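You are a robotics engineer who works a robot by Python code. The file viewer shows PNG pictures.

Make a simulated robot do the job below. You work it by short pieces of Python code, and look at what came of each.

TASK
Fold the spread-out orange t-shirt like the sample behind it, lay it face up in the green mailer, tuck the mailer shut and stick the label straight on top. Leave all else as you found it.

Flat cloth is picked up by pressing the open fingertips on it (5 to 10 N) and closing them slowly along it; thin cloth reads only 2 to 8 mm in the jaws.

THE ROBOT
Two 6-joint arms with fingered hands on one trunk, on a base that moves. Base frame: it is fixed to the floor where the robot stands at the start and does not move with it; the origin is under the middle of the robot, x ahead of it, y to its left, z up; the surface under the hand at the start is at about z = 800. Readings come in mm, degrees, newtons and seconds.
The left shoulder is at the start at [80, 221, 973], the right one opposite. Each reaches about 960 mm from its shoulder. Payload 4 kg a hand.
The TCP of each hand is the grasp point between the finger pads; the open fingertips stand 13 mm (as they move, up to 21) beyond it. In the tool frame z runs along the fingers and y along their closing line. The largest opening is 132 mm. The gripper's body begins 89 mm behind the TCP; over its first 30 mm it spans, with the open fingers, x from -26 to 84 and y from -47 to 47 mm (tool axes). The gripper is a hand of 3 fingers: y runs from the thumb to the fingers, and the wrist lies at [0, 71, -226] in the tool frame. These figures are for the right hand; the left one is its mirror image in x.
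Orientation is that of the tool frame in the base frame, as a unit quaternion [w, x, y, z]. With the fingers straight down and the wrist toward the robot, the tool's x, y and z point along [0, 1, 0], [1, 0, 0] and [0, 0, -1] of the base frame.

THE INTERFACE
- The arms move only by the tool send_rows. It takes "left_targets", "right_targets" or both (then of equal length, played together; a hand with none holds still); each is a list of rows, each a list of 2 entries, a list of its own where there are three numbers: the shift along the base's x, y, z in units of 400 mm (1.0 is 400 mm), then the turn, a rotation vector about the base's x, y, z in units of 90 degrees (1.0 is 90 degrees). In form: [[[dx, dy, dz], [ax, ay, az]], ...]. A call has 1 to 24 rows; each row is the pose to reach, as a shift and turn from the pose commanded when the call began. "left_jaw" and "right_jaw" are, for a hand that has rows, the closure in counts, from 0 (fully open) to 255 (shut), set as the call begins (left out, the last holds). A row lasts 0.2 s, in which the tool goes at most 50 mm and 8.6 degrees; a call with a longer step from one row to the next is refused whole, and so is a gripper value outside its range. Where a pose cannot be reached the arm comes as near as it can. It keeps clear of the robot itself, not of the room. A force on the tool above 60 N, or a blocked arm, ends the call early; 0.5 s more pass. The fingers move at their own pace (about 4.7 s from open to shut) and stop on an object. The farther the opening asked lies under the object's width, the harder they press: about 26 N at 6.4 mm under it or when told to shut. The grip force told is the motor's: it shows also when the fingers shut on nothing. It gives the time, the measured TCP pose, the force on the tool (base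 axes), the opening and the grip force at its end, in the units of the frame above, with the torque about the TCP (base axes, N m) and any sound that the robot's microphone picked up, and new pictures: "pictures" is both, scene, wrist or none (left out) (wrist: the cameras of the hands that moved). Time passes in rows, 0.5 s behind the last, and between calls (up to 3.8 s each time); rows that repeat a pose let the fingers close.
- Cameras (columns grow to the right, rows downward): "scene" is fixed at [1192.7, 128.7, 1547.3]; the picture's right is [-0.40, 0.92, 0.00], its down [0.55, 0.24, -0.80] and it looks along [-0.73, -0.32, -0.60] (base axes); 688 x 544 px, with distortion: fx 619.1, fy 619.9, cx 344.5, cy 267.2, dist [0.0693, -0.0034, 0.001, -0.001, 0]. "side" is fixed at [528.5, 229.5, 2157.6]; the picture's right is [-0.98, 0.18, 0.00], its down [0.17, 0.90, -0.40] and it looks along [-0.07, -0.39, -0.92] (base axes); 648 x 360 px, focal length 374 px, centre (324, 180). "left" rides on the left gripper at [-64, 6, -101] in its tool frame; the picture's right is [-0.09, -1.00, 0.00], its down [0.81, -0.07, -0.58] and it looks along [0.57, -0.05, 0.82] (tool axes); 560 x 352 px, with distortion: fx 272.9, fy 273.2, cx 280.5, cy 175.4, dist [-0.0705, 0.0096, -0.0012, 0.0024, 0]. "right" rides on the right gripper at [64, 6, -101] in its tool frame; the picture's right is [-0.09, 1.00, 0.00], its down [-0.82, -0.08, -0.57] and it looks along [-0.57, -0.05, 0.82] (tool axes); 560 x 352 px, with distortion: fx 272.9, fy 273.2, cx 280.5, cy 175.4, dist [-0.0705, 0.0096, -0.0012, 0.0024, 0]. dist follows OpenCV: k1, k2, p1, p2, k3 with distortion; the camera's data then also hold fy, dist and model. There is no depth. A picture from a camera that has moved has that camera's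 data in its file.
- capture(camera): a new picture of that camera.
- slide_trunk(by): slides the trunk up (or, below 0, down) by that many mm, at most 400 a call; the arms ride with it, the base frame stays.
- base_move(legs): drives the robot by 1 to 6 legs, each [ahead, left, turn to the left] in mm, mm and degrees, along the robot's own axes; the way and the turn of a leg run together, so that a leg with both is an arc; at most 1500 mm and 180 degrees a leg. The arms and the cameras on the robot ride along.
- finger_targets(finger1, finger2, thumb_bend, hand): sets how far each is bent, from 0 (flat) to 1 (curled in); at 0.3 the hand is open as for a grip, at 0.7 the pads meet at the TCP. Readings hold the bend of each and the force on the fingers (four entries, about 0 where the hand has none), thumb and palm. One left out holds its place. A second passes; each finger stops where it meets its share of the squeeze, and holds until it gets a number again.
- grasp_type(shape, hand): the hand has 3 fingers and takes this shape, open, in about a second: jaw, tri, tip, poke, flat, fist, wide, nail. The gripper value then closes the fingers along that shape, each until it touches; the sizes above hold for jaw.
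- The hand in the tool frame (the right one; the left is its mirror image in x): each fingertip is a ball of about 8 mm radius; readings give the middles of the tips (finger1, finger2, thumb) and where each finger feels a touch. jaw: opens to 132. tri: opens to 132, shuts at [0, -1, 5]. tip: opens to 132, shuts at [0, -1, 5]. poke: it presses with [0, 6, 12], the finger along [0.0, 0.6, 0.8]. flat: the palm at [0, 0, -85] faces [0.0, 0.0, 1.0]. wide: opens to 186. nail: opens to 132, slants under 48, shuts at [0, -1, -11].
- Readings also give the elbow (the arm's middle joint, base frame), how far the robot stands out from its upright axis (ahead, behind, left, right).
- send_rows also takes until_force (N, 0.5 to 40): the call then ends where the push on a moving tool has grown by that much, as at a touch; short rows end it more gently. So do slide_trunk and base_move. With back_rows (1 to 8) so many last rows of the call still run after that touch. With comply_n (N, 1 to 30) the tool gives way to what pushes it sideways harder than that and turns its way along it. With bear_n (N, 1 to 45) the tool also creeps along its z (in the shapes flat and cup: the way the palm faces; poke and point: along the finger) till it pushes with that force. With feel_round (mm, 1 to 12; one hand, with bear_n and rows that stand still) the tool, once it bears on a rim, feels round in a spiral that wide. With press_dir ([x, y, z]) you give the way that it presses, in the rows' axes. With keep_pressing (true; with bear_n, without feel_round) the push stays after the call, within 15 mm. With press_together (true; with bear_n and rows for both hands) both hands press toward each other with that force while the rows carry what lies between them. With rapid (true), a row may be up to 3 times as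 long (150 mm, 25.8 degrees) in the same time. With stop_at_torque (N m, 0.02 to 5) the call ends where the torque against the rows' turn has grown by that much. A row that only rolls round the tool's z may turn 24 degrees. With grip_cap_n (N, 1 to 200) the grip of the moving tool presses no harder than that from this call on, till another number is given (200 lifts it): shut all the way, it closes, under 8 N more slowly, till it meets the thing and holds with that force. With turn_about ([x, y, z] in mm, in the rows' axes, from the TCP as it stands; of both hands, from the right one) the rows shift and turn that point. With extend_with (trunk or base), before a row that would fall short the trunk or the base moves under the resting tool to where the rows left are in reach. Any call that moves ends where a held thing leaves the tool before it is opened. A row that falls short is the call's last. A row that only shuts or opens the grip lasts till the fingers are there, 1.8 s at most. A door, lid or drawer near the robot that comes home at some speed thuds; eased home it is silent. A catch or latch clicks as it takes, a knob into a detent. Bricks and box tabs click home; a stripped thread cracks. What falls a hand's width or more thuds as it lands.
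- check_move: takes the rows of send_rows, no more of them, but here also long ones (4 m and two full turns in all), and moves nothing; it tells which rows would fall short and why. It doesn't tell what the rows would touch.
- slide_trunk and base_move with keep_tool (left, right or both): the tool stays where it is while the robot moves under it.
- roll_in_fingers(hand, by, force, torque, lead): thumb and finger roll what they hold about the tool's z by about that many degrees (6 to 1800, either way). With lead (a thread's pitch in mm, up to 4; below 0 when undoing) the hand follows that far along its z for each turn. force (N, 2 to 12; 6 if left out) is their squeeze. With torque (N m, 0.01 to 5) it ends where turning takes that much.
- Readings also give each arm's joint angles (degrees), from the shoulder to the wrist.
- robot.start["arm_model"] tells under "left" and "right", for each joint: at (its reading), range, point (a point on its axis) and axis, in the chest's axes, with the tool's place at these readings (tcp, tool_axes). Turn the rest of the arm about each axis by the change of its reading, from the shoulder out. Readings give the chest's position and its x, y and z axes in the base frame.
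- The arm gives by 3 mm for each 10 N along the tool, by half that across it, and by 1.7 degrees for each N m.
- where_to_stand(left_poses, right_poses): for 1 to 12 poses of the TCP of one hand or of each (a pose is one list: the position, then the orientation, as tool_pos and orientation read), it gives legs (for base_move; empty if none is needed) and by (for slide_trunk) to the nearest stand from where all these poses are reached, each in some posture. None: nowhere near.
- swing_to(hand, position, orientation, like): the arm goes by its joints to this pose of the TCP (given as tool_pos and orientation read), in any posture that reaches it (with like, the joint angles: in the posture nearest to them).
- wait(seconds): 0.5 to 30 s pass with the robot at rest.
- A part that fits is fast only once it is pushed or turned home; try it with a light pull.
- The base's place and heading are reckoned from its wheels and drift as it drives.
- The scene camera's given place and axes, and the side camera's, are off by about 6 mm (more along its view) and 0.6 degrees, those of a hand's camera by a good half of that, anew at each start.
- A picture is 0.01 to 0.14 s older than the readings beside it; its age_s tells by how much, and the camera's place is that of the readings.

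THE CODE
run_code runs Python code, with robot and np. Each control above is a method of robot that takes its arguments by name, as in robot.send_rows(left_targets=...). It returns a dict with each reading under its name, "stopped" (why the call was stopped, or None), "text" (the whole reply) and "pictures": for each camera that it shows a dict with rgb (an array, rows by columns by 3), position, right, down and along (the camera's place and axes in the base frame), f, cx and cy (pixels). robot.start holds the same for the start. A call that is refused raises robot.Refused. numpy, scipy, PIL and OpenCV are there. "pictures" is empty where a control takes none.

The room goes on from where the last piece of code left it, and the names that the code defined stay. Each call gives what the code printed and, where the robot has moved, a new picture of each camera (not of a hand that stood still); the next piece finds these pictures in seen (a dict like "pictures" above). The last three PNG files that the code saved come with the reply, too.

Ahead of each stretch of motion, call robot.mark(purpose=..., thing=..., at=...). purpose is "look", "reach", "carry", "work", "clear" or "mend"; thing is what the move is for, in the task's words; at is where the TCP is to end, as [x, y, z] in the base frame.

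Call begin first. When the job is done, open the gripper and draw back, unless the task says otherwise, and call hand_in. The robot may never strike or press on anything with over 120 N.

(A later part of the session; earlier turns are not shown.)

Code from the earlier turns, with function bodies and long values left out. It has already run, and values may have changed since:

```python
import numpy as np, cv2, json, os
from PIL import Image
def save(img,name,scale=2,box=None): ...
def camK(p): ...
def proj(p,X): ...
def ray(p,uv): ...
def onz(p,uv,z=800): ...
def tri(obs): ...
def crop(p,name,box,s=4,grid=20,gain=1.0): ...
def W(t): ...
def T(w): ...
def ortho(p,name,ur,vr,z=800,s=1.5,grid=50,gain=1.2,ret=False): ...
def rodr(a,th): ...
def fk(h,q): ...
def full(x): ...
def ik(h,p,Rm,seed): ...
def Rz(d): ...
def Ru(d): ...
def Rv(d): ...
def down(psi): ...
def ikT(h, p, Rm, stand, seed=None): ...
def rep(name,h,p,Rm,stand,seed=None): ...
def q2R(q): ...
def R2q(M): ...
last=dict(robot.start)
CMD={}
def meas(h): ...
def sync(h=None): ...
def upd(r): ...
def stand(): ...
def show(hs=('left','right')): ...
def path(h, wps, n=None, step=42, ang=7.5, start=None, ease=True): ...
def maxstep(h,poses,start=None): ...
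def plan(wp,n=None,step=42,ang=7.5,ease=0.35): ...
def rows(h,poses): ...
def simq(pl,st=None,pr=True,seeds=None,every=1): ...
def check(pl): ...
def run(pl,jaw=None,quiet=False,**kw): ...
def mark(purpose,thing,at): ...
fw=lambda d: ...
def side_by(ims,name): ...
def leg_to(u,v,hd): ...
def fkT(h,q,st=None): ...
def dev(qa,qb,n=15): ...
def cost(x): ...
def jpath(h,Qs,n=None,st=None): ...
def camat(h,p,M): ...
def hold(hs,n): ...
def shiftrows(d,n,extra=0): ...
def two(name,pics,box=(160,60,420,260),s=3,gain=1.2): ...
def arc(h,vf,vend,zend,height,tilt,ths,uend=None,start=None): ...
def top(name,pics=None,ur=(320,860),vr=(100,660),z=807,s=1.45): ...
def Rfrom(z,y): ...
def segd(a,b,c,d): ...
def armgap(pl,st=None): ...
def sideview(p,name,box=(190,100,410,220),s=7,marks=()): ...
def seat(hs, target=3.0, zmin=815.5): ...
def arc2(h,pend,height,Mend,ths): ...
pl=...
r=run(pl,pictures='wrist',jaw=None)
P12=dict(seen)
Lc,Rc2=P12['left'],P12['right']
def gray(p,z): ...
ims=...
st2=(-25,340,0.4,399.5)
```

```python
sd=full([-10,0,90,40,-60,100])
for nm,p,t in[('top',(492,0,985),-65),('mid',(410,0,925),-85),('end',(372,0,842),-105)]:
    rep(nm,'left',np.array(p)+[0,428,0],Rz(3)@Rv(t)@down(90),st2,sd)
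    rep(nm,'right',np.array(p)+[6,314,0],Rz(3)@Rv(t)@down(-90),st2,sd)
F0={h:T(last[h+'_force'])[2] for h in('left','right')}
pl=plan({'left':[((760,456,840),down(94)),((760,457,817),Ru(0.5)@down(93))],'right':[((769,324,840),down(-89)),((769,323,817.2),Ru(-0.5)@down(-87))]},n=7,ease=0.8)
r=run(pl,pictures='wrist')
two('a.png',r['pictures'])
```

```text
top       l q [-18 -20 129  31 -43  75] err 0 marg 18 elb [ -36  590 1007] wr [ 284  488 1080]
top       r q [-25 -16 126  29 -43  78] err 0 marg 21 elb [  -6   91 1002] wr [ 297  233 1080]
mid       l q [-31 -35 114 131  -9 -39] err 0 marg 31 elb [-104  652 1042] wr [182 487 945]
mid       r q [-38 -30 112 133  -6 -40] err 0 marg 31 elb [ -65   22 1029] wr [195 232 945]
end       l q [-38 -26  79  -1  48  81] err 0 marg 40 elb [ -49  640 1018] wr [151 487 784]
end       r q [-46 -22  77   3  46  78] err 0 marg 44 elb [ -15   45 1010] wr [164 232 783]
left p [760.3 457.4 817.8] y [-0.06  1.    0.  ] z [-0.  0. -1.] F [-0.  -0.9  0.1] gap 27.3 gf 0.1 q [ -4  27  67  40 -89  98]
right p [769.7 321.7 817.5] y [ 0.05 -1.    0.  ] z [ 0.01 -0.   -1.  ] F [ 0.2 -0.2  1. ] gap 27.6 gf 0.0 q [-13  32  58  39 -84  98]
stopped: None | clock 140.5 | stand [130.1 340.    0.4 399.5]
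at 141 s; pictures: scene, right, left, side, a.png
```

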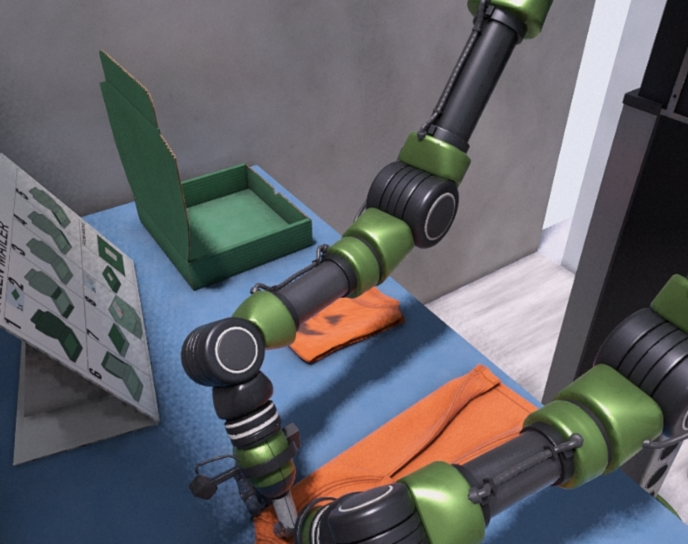

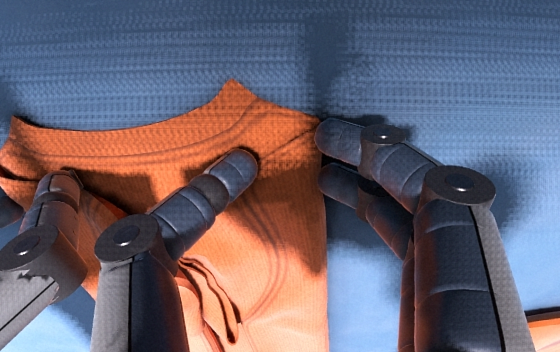

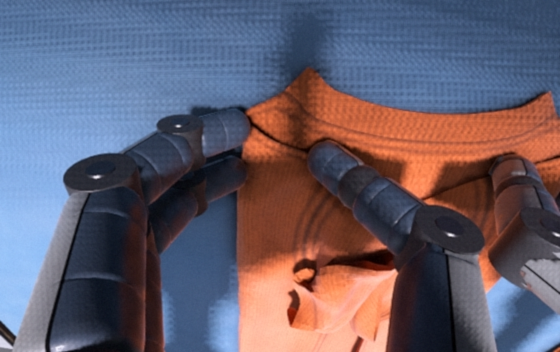

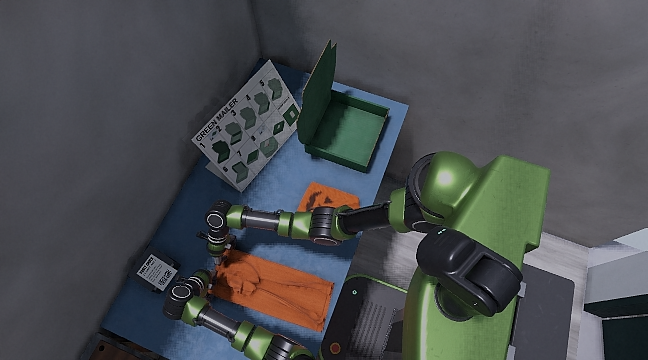

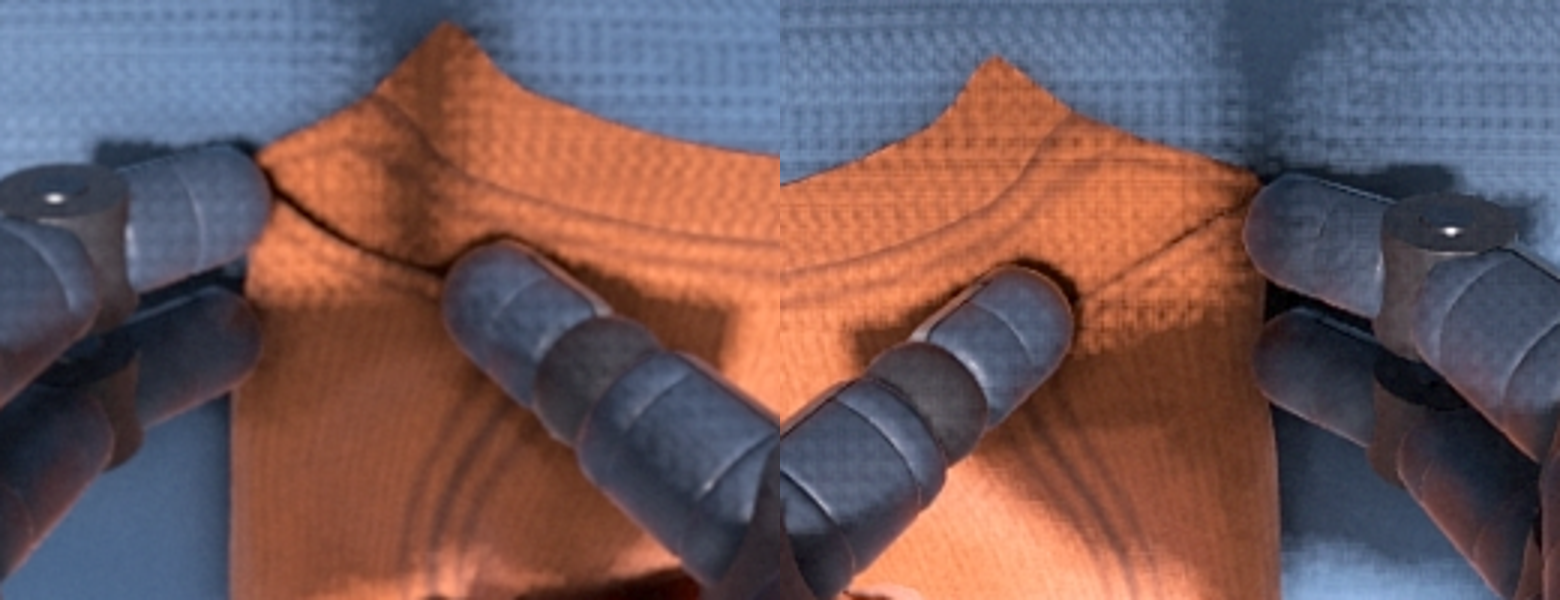

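```python
mark('work','orange t-shirt (pinch shoulder corners)',CMD['right'][0])
run(shiftrows({'left':(0,0,-1.6),'right':(0,0,-1.2)},1,1))
r=run(shiftrows({'left':(0.5,-11,0),'right':(-0.5,11,0)},6,2),jaw={'left':255,'right':255},pictures='wrist')
two('a.png',r['pictures'])
r=run(shiftrows({'left':(-1,0,11),'right':(-1,0,11)},3),pictures='wrist')
two('b.png',r['pictures'])
for h in('left','right'): print(last[h+'_fingertips'])
```

```text
left p [760.1 456.7 816.2] y [-0.06  1.    0.  ] z [-0.  0. -1.] F [ 0.1 -0.4  1.1] gap 26.7 gf 0.0 q [ -4  27  66  40 -88  98]
right p [769.1 322.  816.3] y [ 0.05 -1.    0.  ] z [ 0.01 -0.   -1.  ] F [0.3 0.1 2.3] gap 27.0 gf 0.1 q [-13  32  58  39 -83  98]
stopped: None | clock 141.5 | stand [129.8 340.    0.4 399.5]
left p [760.6 446.3 816.7] y [-0.06  1.    0.  ] z [-0.  0. -1.] F [ 0.1 -0.2  1. ] gap 0.0 gf 25.7 q [ -5  28  66  40 -88  98]
right p [768.7 332.8 816.7] y [ 0.05 -1.    0.  ] z [ 0.01 -0.   -1.  ] F [-0.4 -0.5  1.9] gap 0.0 gf 25.5 q [-14  33  57  39 -82  99]
stopped: None | clock 143.7 | stand [129.6 340.    0.4 399.5]
left p [759.2 446.  826.4] y [-0.06  1.    0.  ] z [-0.  0. -1.] F [ 0.1 -0.9 -1.5] gap 0.0 gf 25.8 q [ -5  27  68  39 -89 100]
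right p [767.4 332.6 827.3] y [ 0.05 -1.    0.  ] z [ 0.01 -0.   -1.  ] F [-0.2 -0.4  0.1] gap 0.0 gf 25.8 q [-14  32  60  39 -84 100]
stopped: None | clock 145.3 | stand [129.9 340.    0.4 399.5]
[[-12.4, 1.7, 6.3], [11.8, 4.2, 4.5], [0.4, -8.7, 2.7]]
[[12.4, 4.2, 6.4], [-12.4, 6.2, 6.0], [-0.5, -8.7, 2.7]]
at 145 s; pictures: scene, right, left, side, a.png, b.png
```

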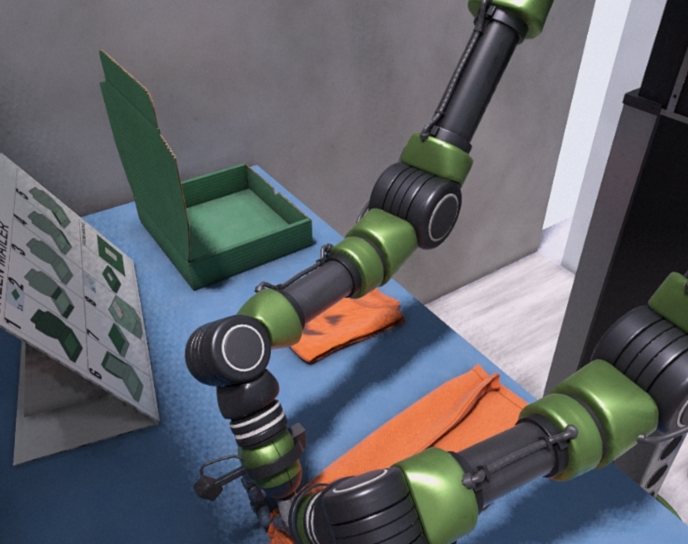

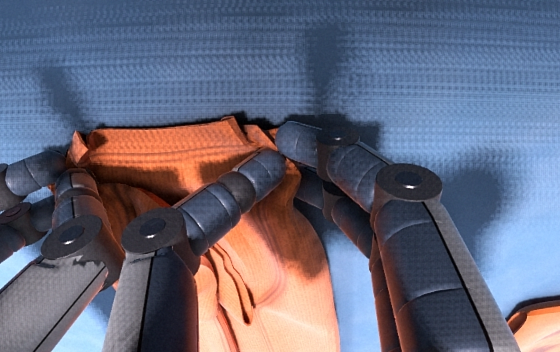

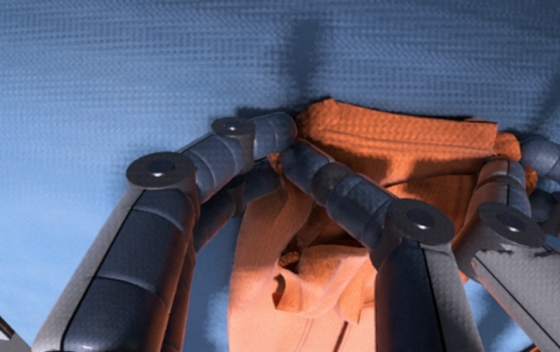

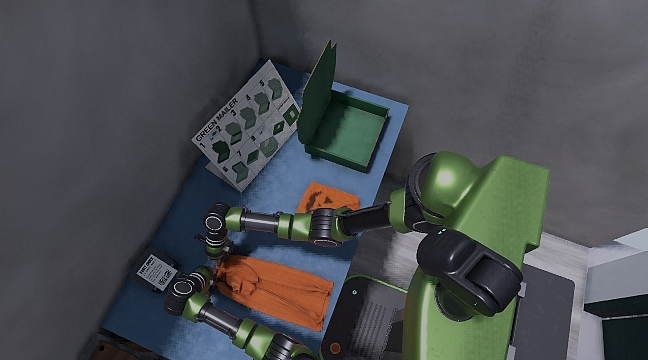

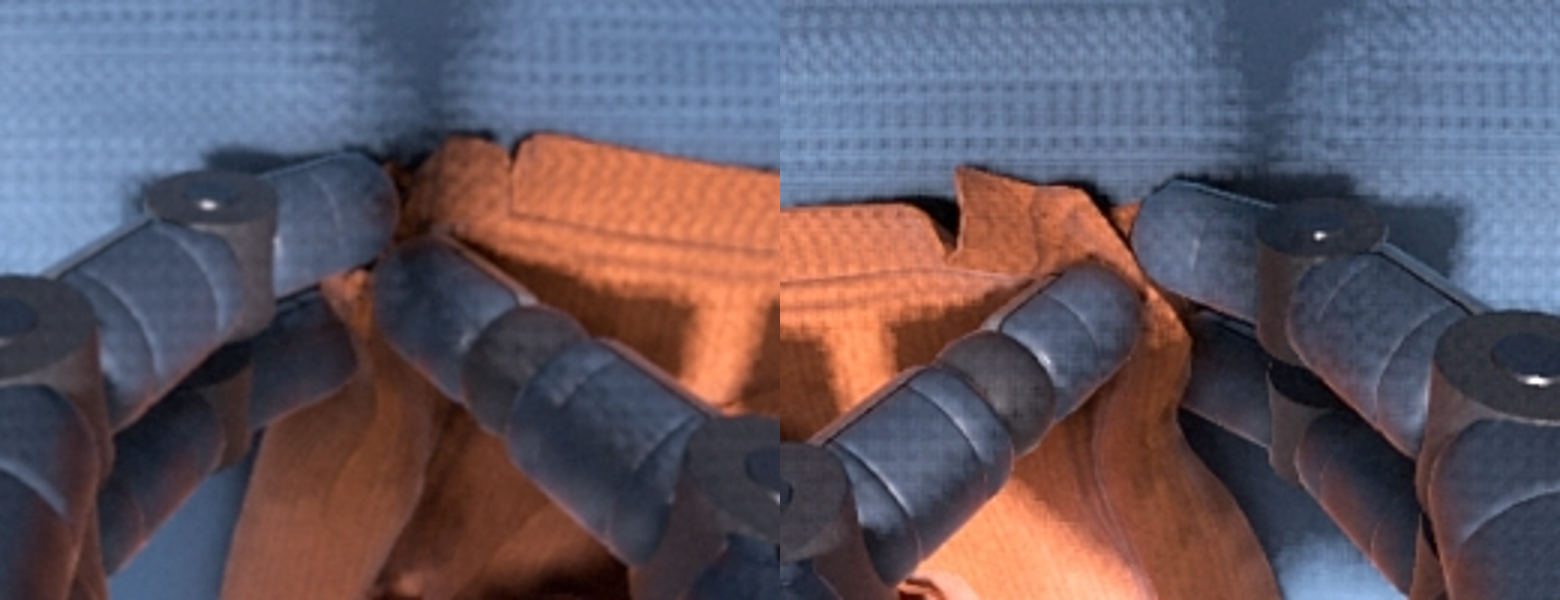

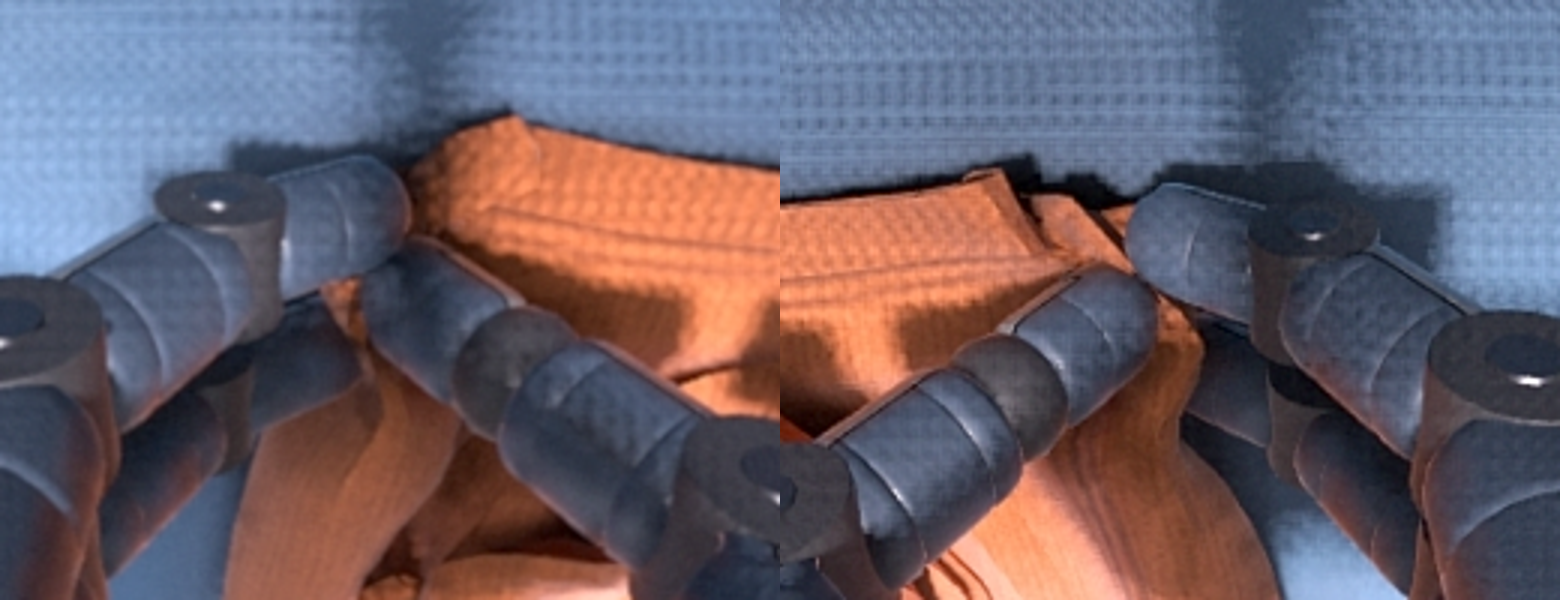

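```python
AX=3.5; Ra=Rz(AX)
c0=(CMD['left'][0]+CMD['right'][0])/2; half=(CMD['left'][0]-CMD['right'][0])/2
def pair(c,pitch,yaw,hw=None,ax=None):
    A_=Ra if ax is None else Rz(ax); hw=hw or np.linalg.norm(half)
    return {h:(np.array(c,float)+A_@[0,s*hw,0],A_@Rv(pitch)@Ru(-s*yaw)@down(90*s)) for h,s in(('left',1),('right',-1))}
def onaxis(u,z): return np.array([u,c0[1]+(u-c0[0])*np.tan(np.radians(AX)),z])
def seq(L): return {h:[x[h] for x in L] for h in('left','right')}
S1=seq([pair(onaxis(*a),p,y) for a,p,y in[((752,865),-8,2),((715,935),-24,6),((645,980),-45,10)]])
pl1=plan(S1,n=12); r1=armgap(pl1)
st2=(stand()[0]-155,stand()[1]-9.5,0.4,399.5)
keep=dict(CMD)
for h in CMD: CMD[h]=(pl1[h][-1][0]+[-155,-9.5,0],pl1[h][-1][1])
S3=seq([pair(onaxis(*a),p,y) for a,p,y in[((440,955),-62,13),((398,900),-82,15),((384,846),-100,16)]])
pl3=plan(S3,n=13)
simq(pl3,st2,seeds={h:r1[h][-1][0] for h in r1},every=3)
CMD.update(keep)
```

```text
arm gap [23 24 25 26 28 29 30 31 32 33 34 34] {'left': 'err 0 marg 17 low 996', 'right': 'err 0 marg 21 low 996'}
l 0 [477 429 977] q [ -5 -15 131  47 -71  78] e0 m16 elb [  -6  557 1000] wr [ 316  530 1118]
l 3 [444 427 961] q [ -5 -26 130  57 -58  57] e0 m17 elb [ -77  563 1019] wr [ 262  534 1067]
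l 6 [405 424 920] q [ -6 -35 119  84 -46  12] e0 m28 elb [-131  571 1044] wr [204 537 972]
l 9 [386 423 876] q [ -6 -33 101 110 -50 -30] e0 m33 elb [-121  570 1038] wr [180 539 875]
l 12 [381 423 846] q [ -5 -28  86 120 -59 -51] e0 m38 elb [ -91  565 1024] wr [179 541 812]
r 0 [484 317 977] q [-17 -10 127  44 -68  82] e0 m20 elb [ 29 102 997] wr [ 337  197 1118]
r 3 [451 315 961] q [-18 -21 127  52 -53  63] e0 m20 elb [ -39   78 1009] wr [ 283  186 1066]
r 6 [412 312 920] q [-21 -30 117  80 -38  18] e0 m30 elb [ -90   53 1030] wr [226 176 972]
r 9 [393 311 876] q [-22 -29  99 115 -41 -32] e0 m37 elb [ -83   53 1027] wr [202 171 875]
r 12 [387 311 846] q [-22 -25  84 128 -51 -55] e0 m36 elb [ -56   65 1015] wr [201 169 812]
at 145 s; pictures: none, as the robot has not moved
```

```python
mark('work','orange t-shirt (fold collar end onto the hem)',(387,311,846))
r=run(pl1)
if not r['stopped']:
    r=upd(robot.base_move(legs=[[-155,-8.5,0]])); sync(); show()
top('a.png')
crop(robot.capture(camera='scene')['pictures']['scene'],'b.png',(300,200,688,544),3.2,0,1.0)
```

```text
left p [641.4 439.  980.5] y [ 0.06  0.99 -0.13] z [ 0.7  -0.14 -0.7 ] F [ 1.2 -2.1 -1.5] gap 0.0 gf 25.6 q [ -5 -12 130  47 -74  82]
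right p [649.7 325.6 980.5] y [ 0.18 -0.98 -0.12] z [ 0.69  0.21 -0.7 ] F [-0.4  1.4 -1.6] gap 0.0 gf 26.4 q [-16  -7 126  43 -71  85]
stopped: None | clock 148.4 | stand [127.3 339.9   0.4 399.5]
left p [490.6 431.8 979.1] y [ 0.06  0.99 -0.13] z [ 0.7  -0.14 -0.7 ] F [ 1.9 -1.7 -0.2] gap 0.0 gf 25.6 q [ -5 -12 130  47 -74  82]
right p [498.3 318.1 979.1] y [ 0.18 -0.98 -0.12] z [ 0.68  0.21 -0.7 ] F [-1.   1.3 -1.6] gap 0.0 gf 25.7 q [-16  -7 126  43 -71  85]
stopped: None | clock 150.1 | stand [-22.7 331.9   0.5 399.5]
at 151 s; pictures: scene, right, left, side, a.png, b.png
```

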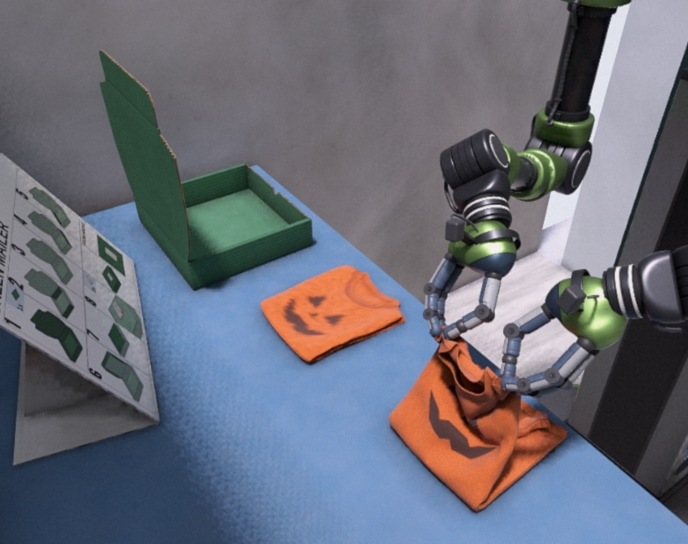

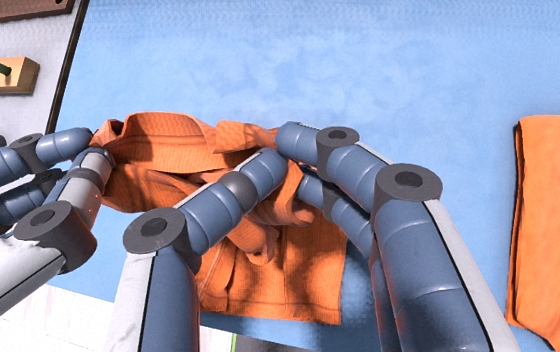

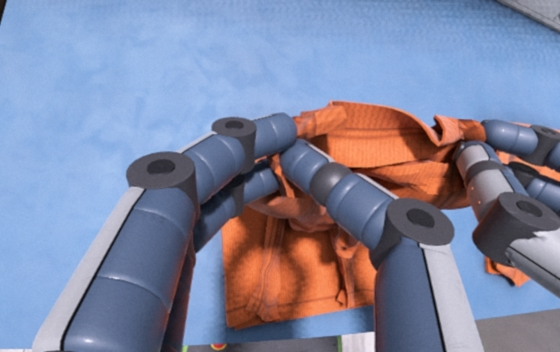

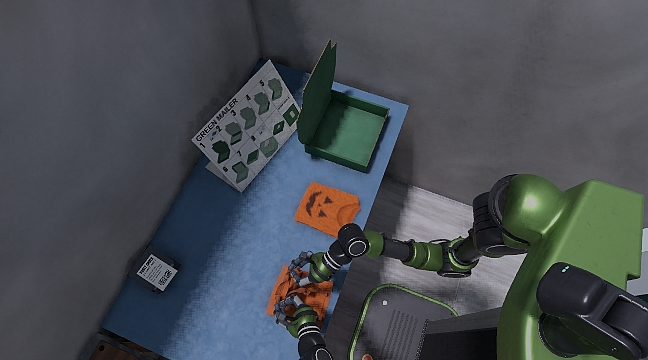

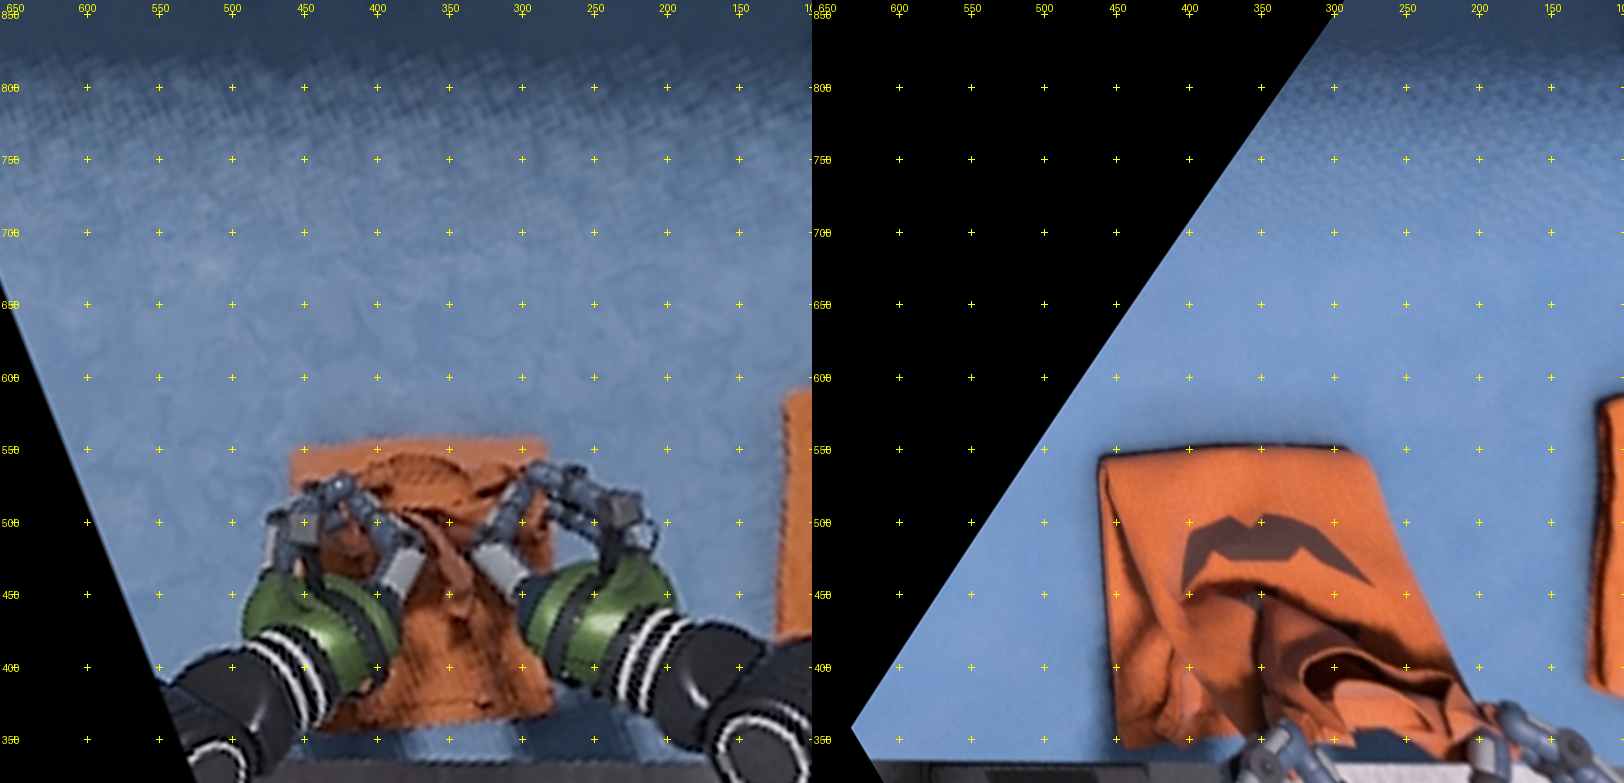

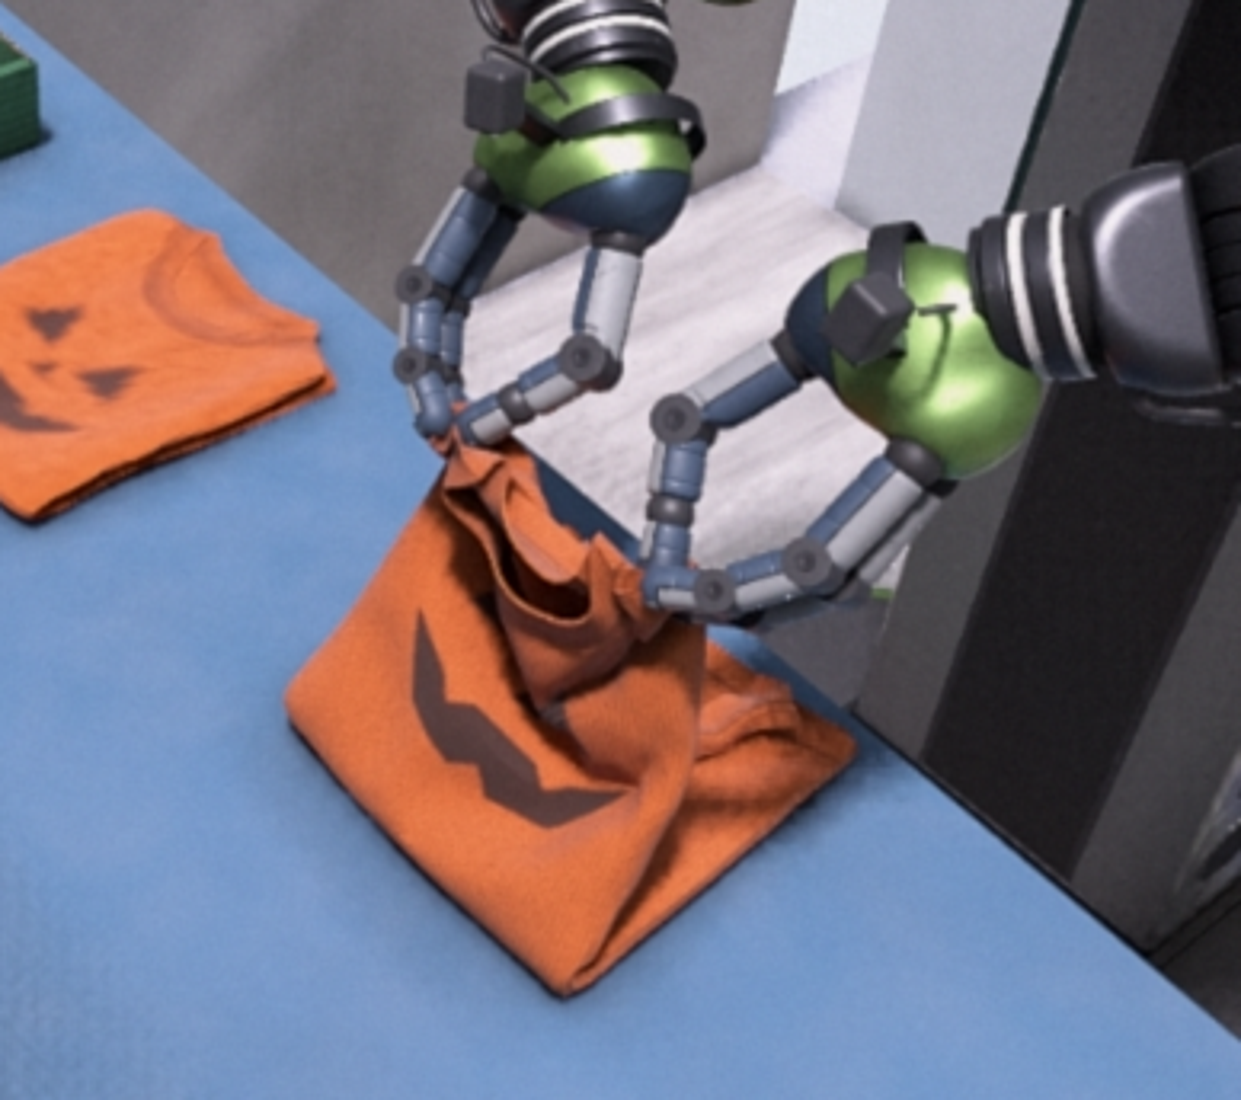

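```python
import inspect
show()
```

```text
left p [490.6 431.8 979.1] y [ 0.06  0.99 -0.13] z [ 0.7  -0.14 -0.7 ] F [ 1.9 -1.7 -0.2] gap 0.0 gf 25.6 q [ -5 -12 130  47 -74  82]
right p [498.3 318.1 979.1] y [ 0.18 -0.98 -0.12] z [ 0.68  0.21 -0.7 ] F [-1.   1.3 -1.6] gap 0.0 gf 25.7 q [-16  -7 126  43 -71  85]
stopped: None | clock 150.1 | stand [-22.7 331.9   0.5 399.5]
at 151 s; pictures: none, as the robot has not moved
```

```python
pics={k:robot.capture(camera=k)['pictures'][k] for k in('side','scene','left','right')}
top('a.png',pics,ur=(300,700),vr=(170,570),s=1.9)
Image.fromarray(pics['scene']['rgb']).resize((1376,1088),Image.BICUBIC).save('b.png')
side_by([Image.fromarray(pics[k]['rgb']).resize((840,528),Image.BICUBIC) for k in('left','right')],'c.png')
S3=seq([pair(onaxis(*a),p,y) for a,p,y in [((440,955),-62,13),((398,900),-82,15),((384,846),-100,16)]])
pl3=plan(S3,n=13)
armgap(pl3); _=simq(pl3,every=4)
print(c0,half)
```

```text
arm gap [36 37 37 38 38 39 40 40 41 41 41 41 42] {'left': 'err 0 marg 16 low 812', 'right': 'err 0 marg 19 low 812'}
l 0 [481 431 977] q [ -5 -15 131  48 -71  78] e0 m16 elb [  -2  558 1000] wr [ 320  533 1118]
l 4 [432 426 952] q [ -6 -30 128  63 -52  45] e0 m19 elb [-100  569 1029] wr [ 243  535 1042]
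l 8 [390 423 889] q [ -7 -35 107 104 -47 -19] e0 m31 elb [-128  575 1043] wr [184 539 904]
l 12 [381 423 846] q [ -6 -29  87 121 -58 -51] e0 m37 elb [ -90  568 1025] wr [179 541 812]
r 0 [488 317 977] q [-16 -10 127  44 -68  82] e0 m20 elb [ 32 104 997] wr [ 340  198 1117]
r 4 [438 314 951] q [-19 -25 125  58 -47  51] e0 m22 elb [ -61   70 1017] wr [ 263  183 1040]
r 8 [397 311 889] q [-22 -31 105 106 -38 -19] e0 m35 elb [ -89   51 1031] wr [207 172 903]
r 12 [387 311 846] q [-21 -25  85 128 -51 -55] e0 m36 elb [ -56   66 1016] wr [201 169 812]
[763.5 390.  826.7] [-4.  56.  -0.3]
at 151 s; pictures: a.png, b.png, c.png
```

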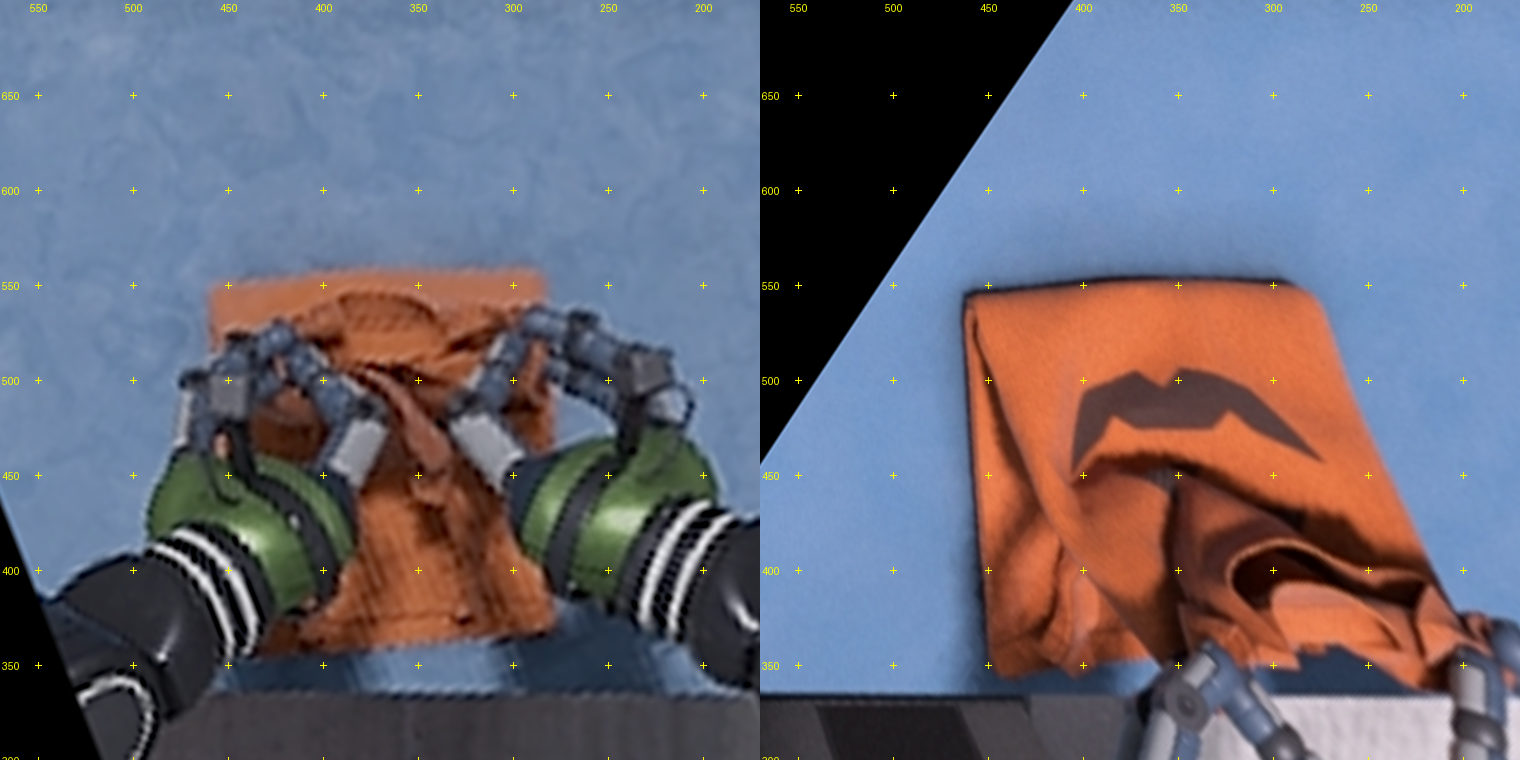

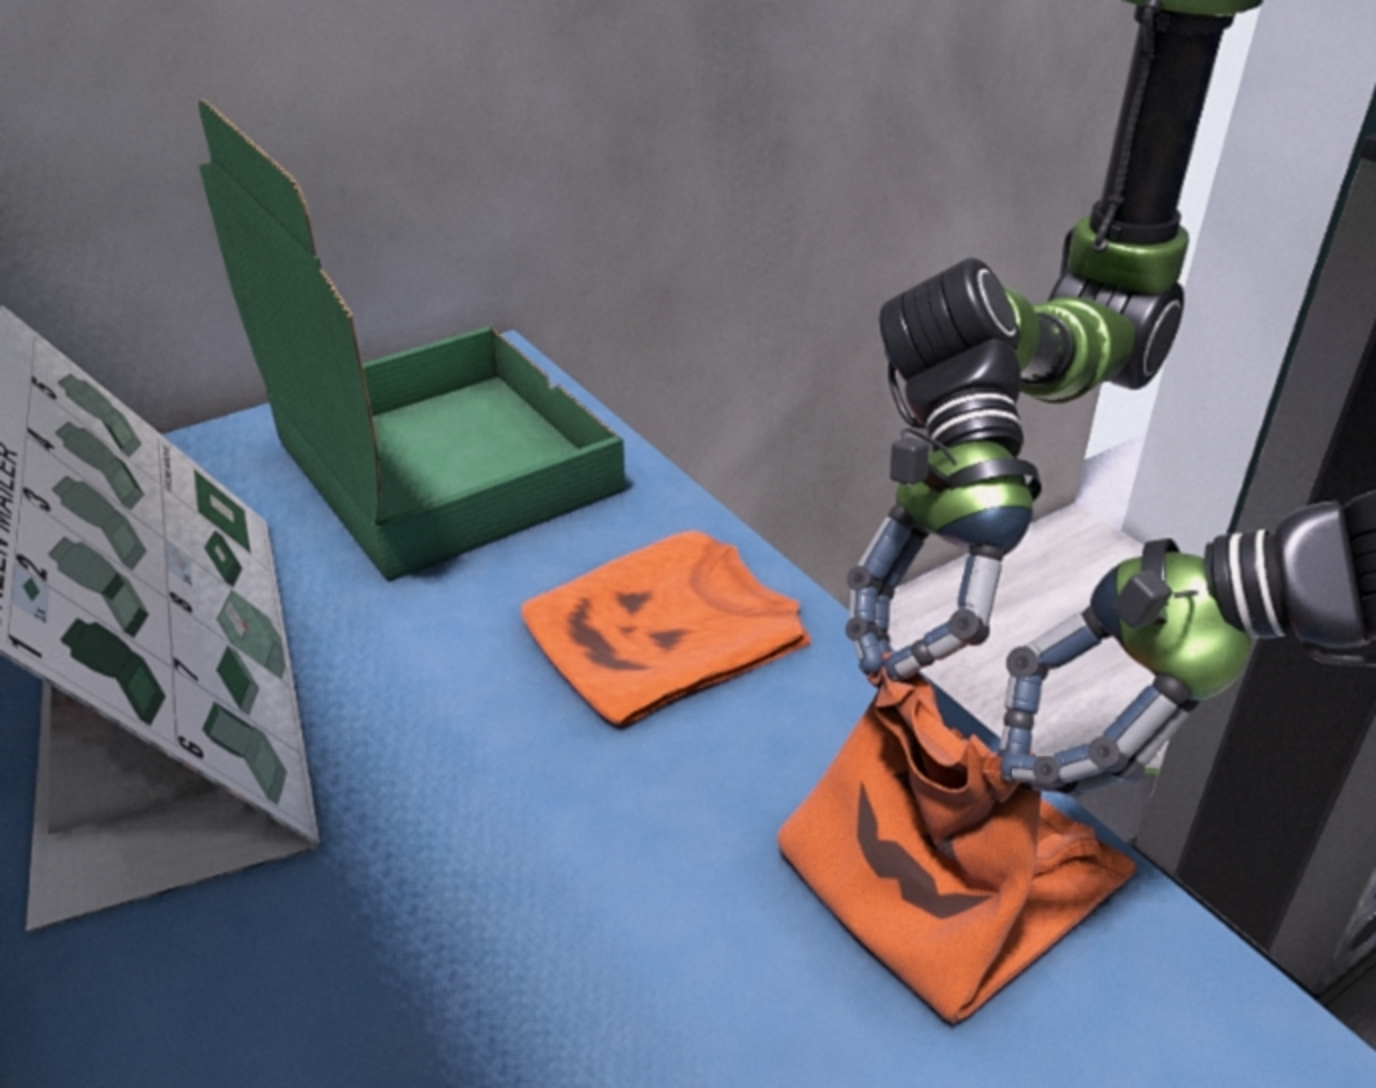

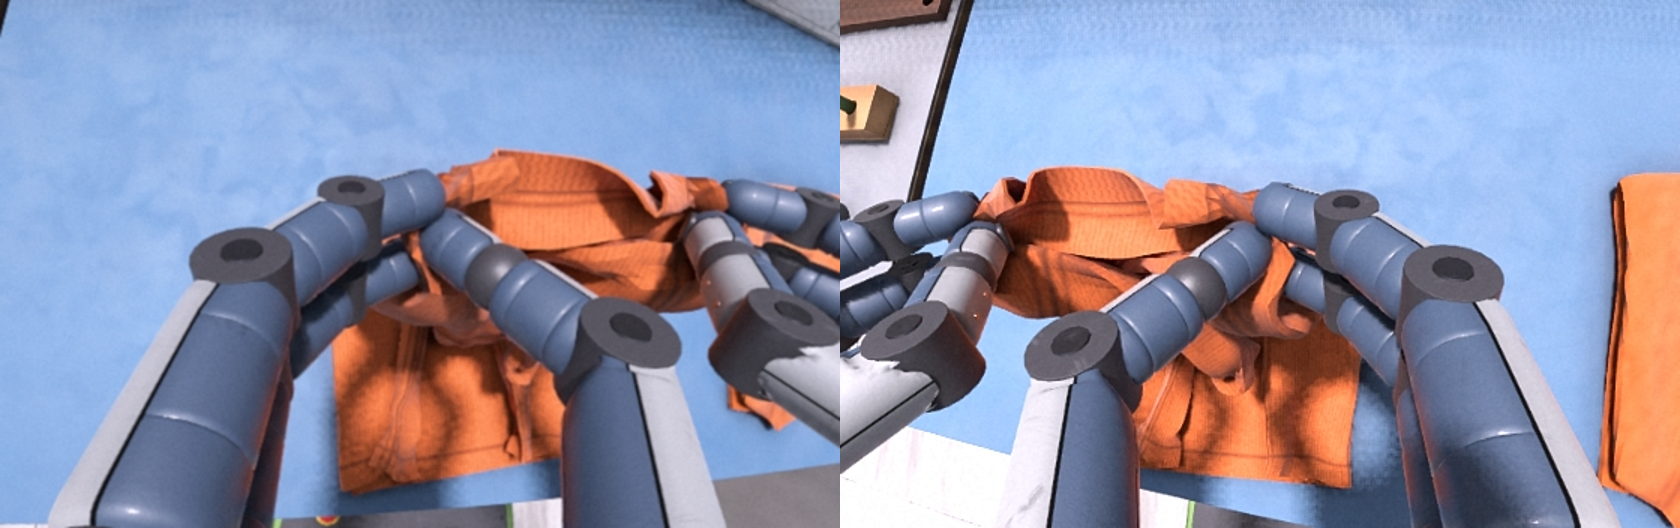

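```python
S3=seq([pair(onaxis(*a),p,y,hw=w) for a,p,y,w in [((440,955),-62,13,61),((400,900),-82,15,64),((386,862),-95,16,65)]])
pl3=plan(S3,n=11)
mark('work','t-shirt: fold the top half onto the hem',onaxis(386,862))
r=run(pl3)
pics={k:robot.capture(camera=k)['pictures'][k] for k in('side','scene','left','right')}
top('a.png',pics,ur=(300,700),vr=(170,570),s=1.9)
crop(pics['scene'],'b.png',(340,280,660,544),4,0)
side_by([Image.fromarray(pics[k]['rgb']).resize((840,528),Image.BICUBIC) for k in('left','right')],'c.png')
```

```text
left p [378.3 431.5 863.9] y [0.22 0.98 0.03] z [ 0.97 -0.22  0.09] F [ 4.2 -3.1 -0.2] gap 0.0 gf 26.0 q [ -2 -32  94 113 -58 -40]
right p [386.3 301.7 863.7] y [ 0.33 -0.94  0.02] z [0.94 0.33 0.08] F [-1.7  3.5 -1.9] gap 0.0 gf 26.3 q [-18 -28  93 119 -49 -42]
stopped: None | clock 153.9 | stand [-27.9 331.    0.5 399.5]
at 154 s; pictures: scene, right, left, side, a.png, b.png, c.png
```

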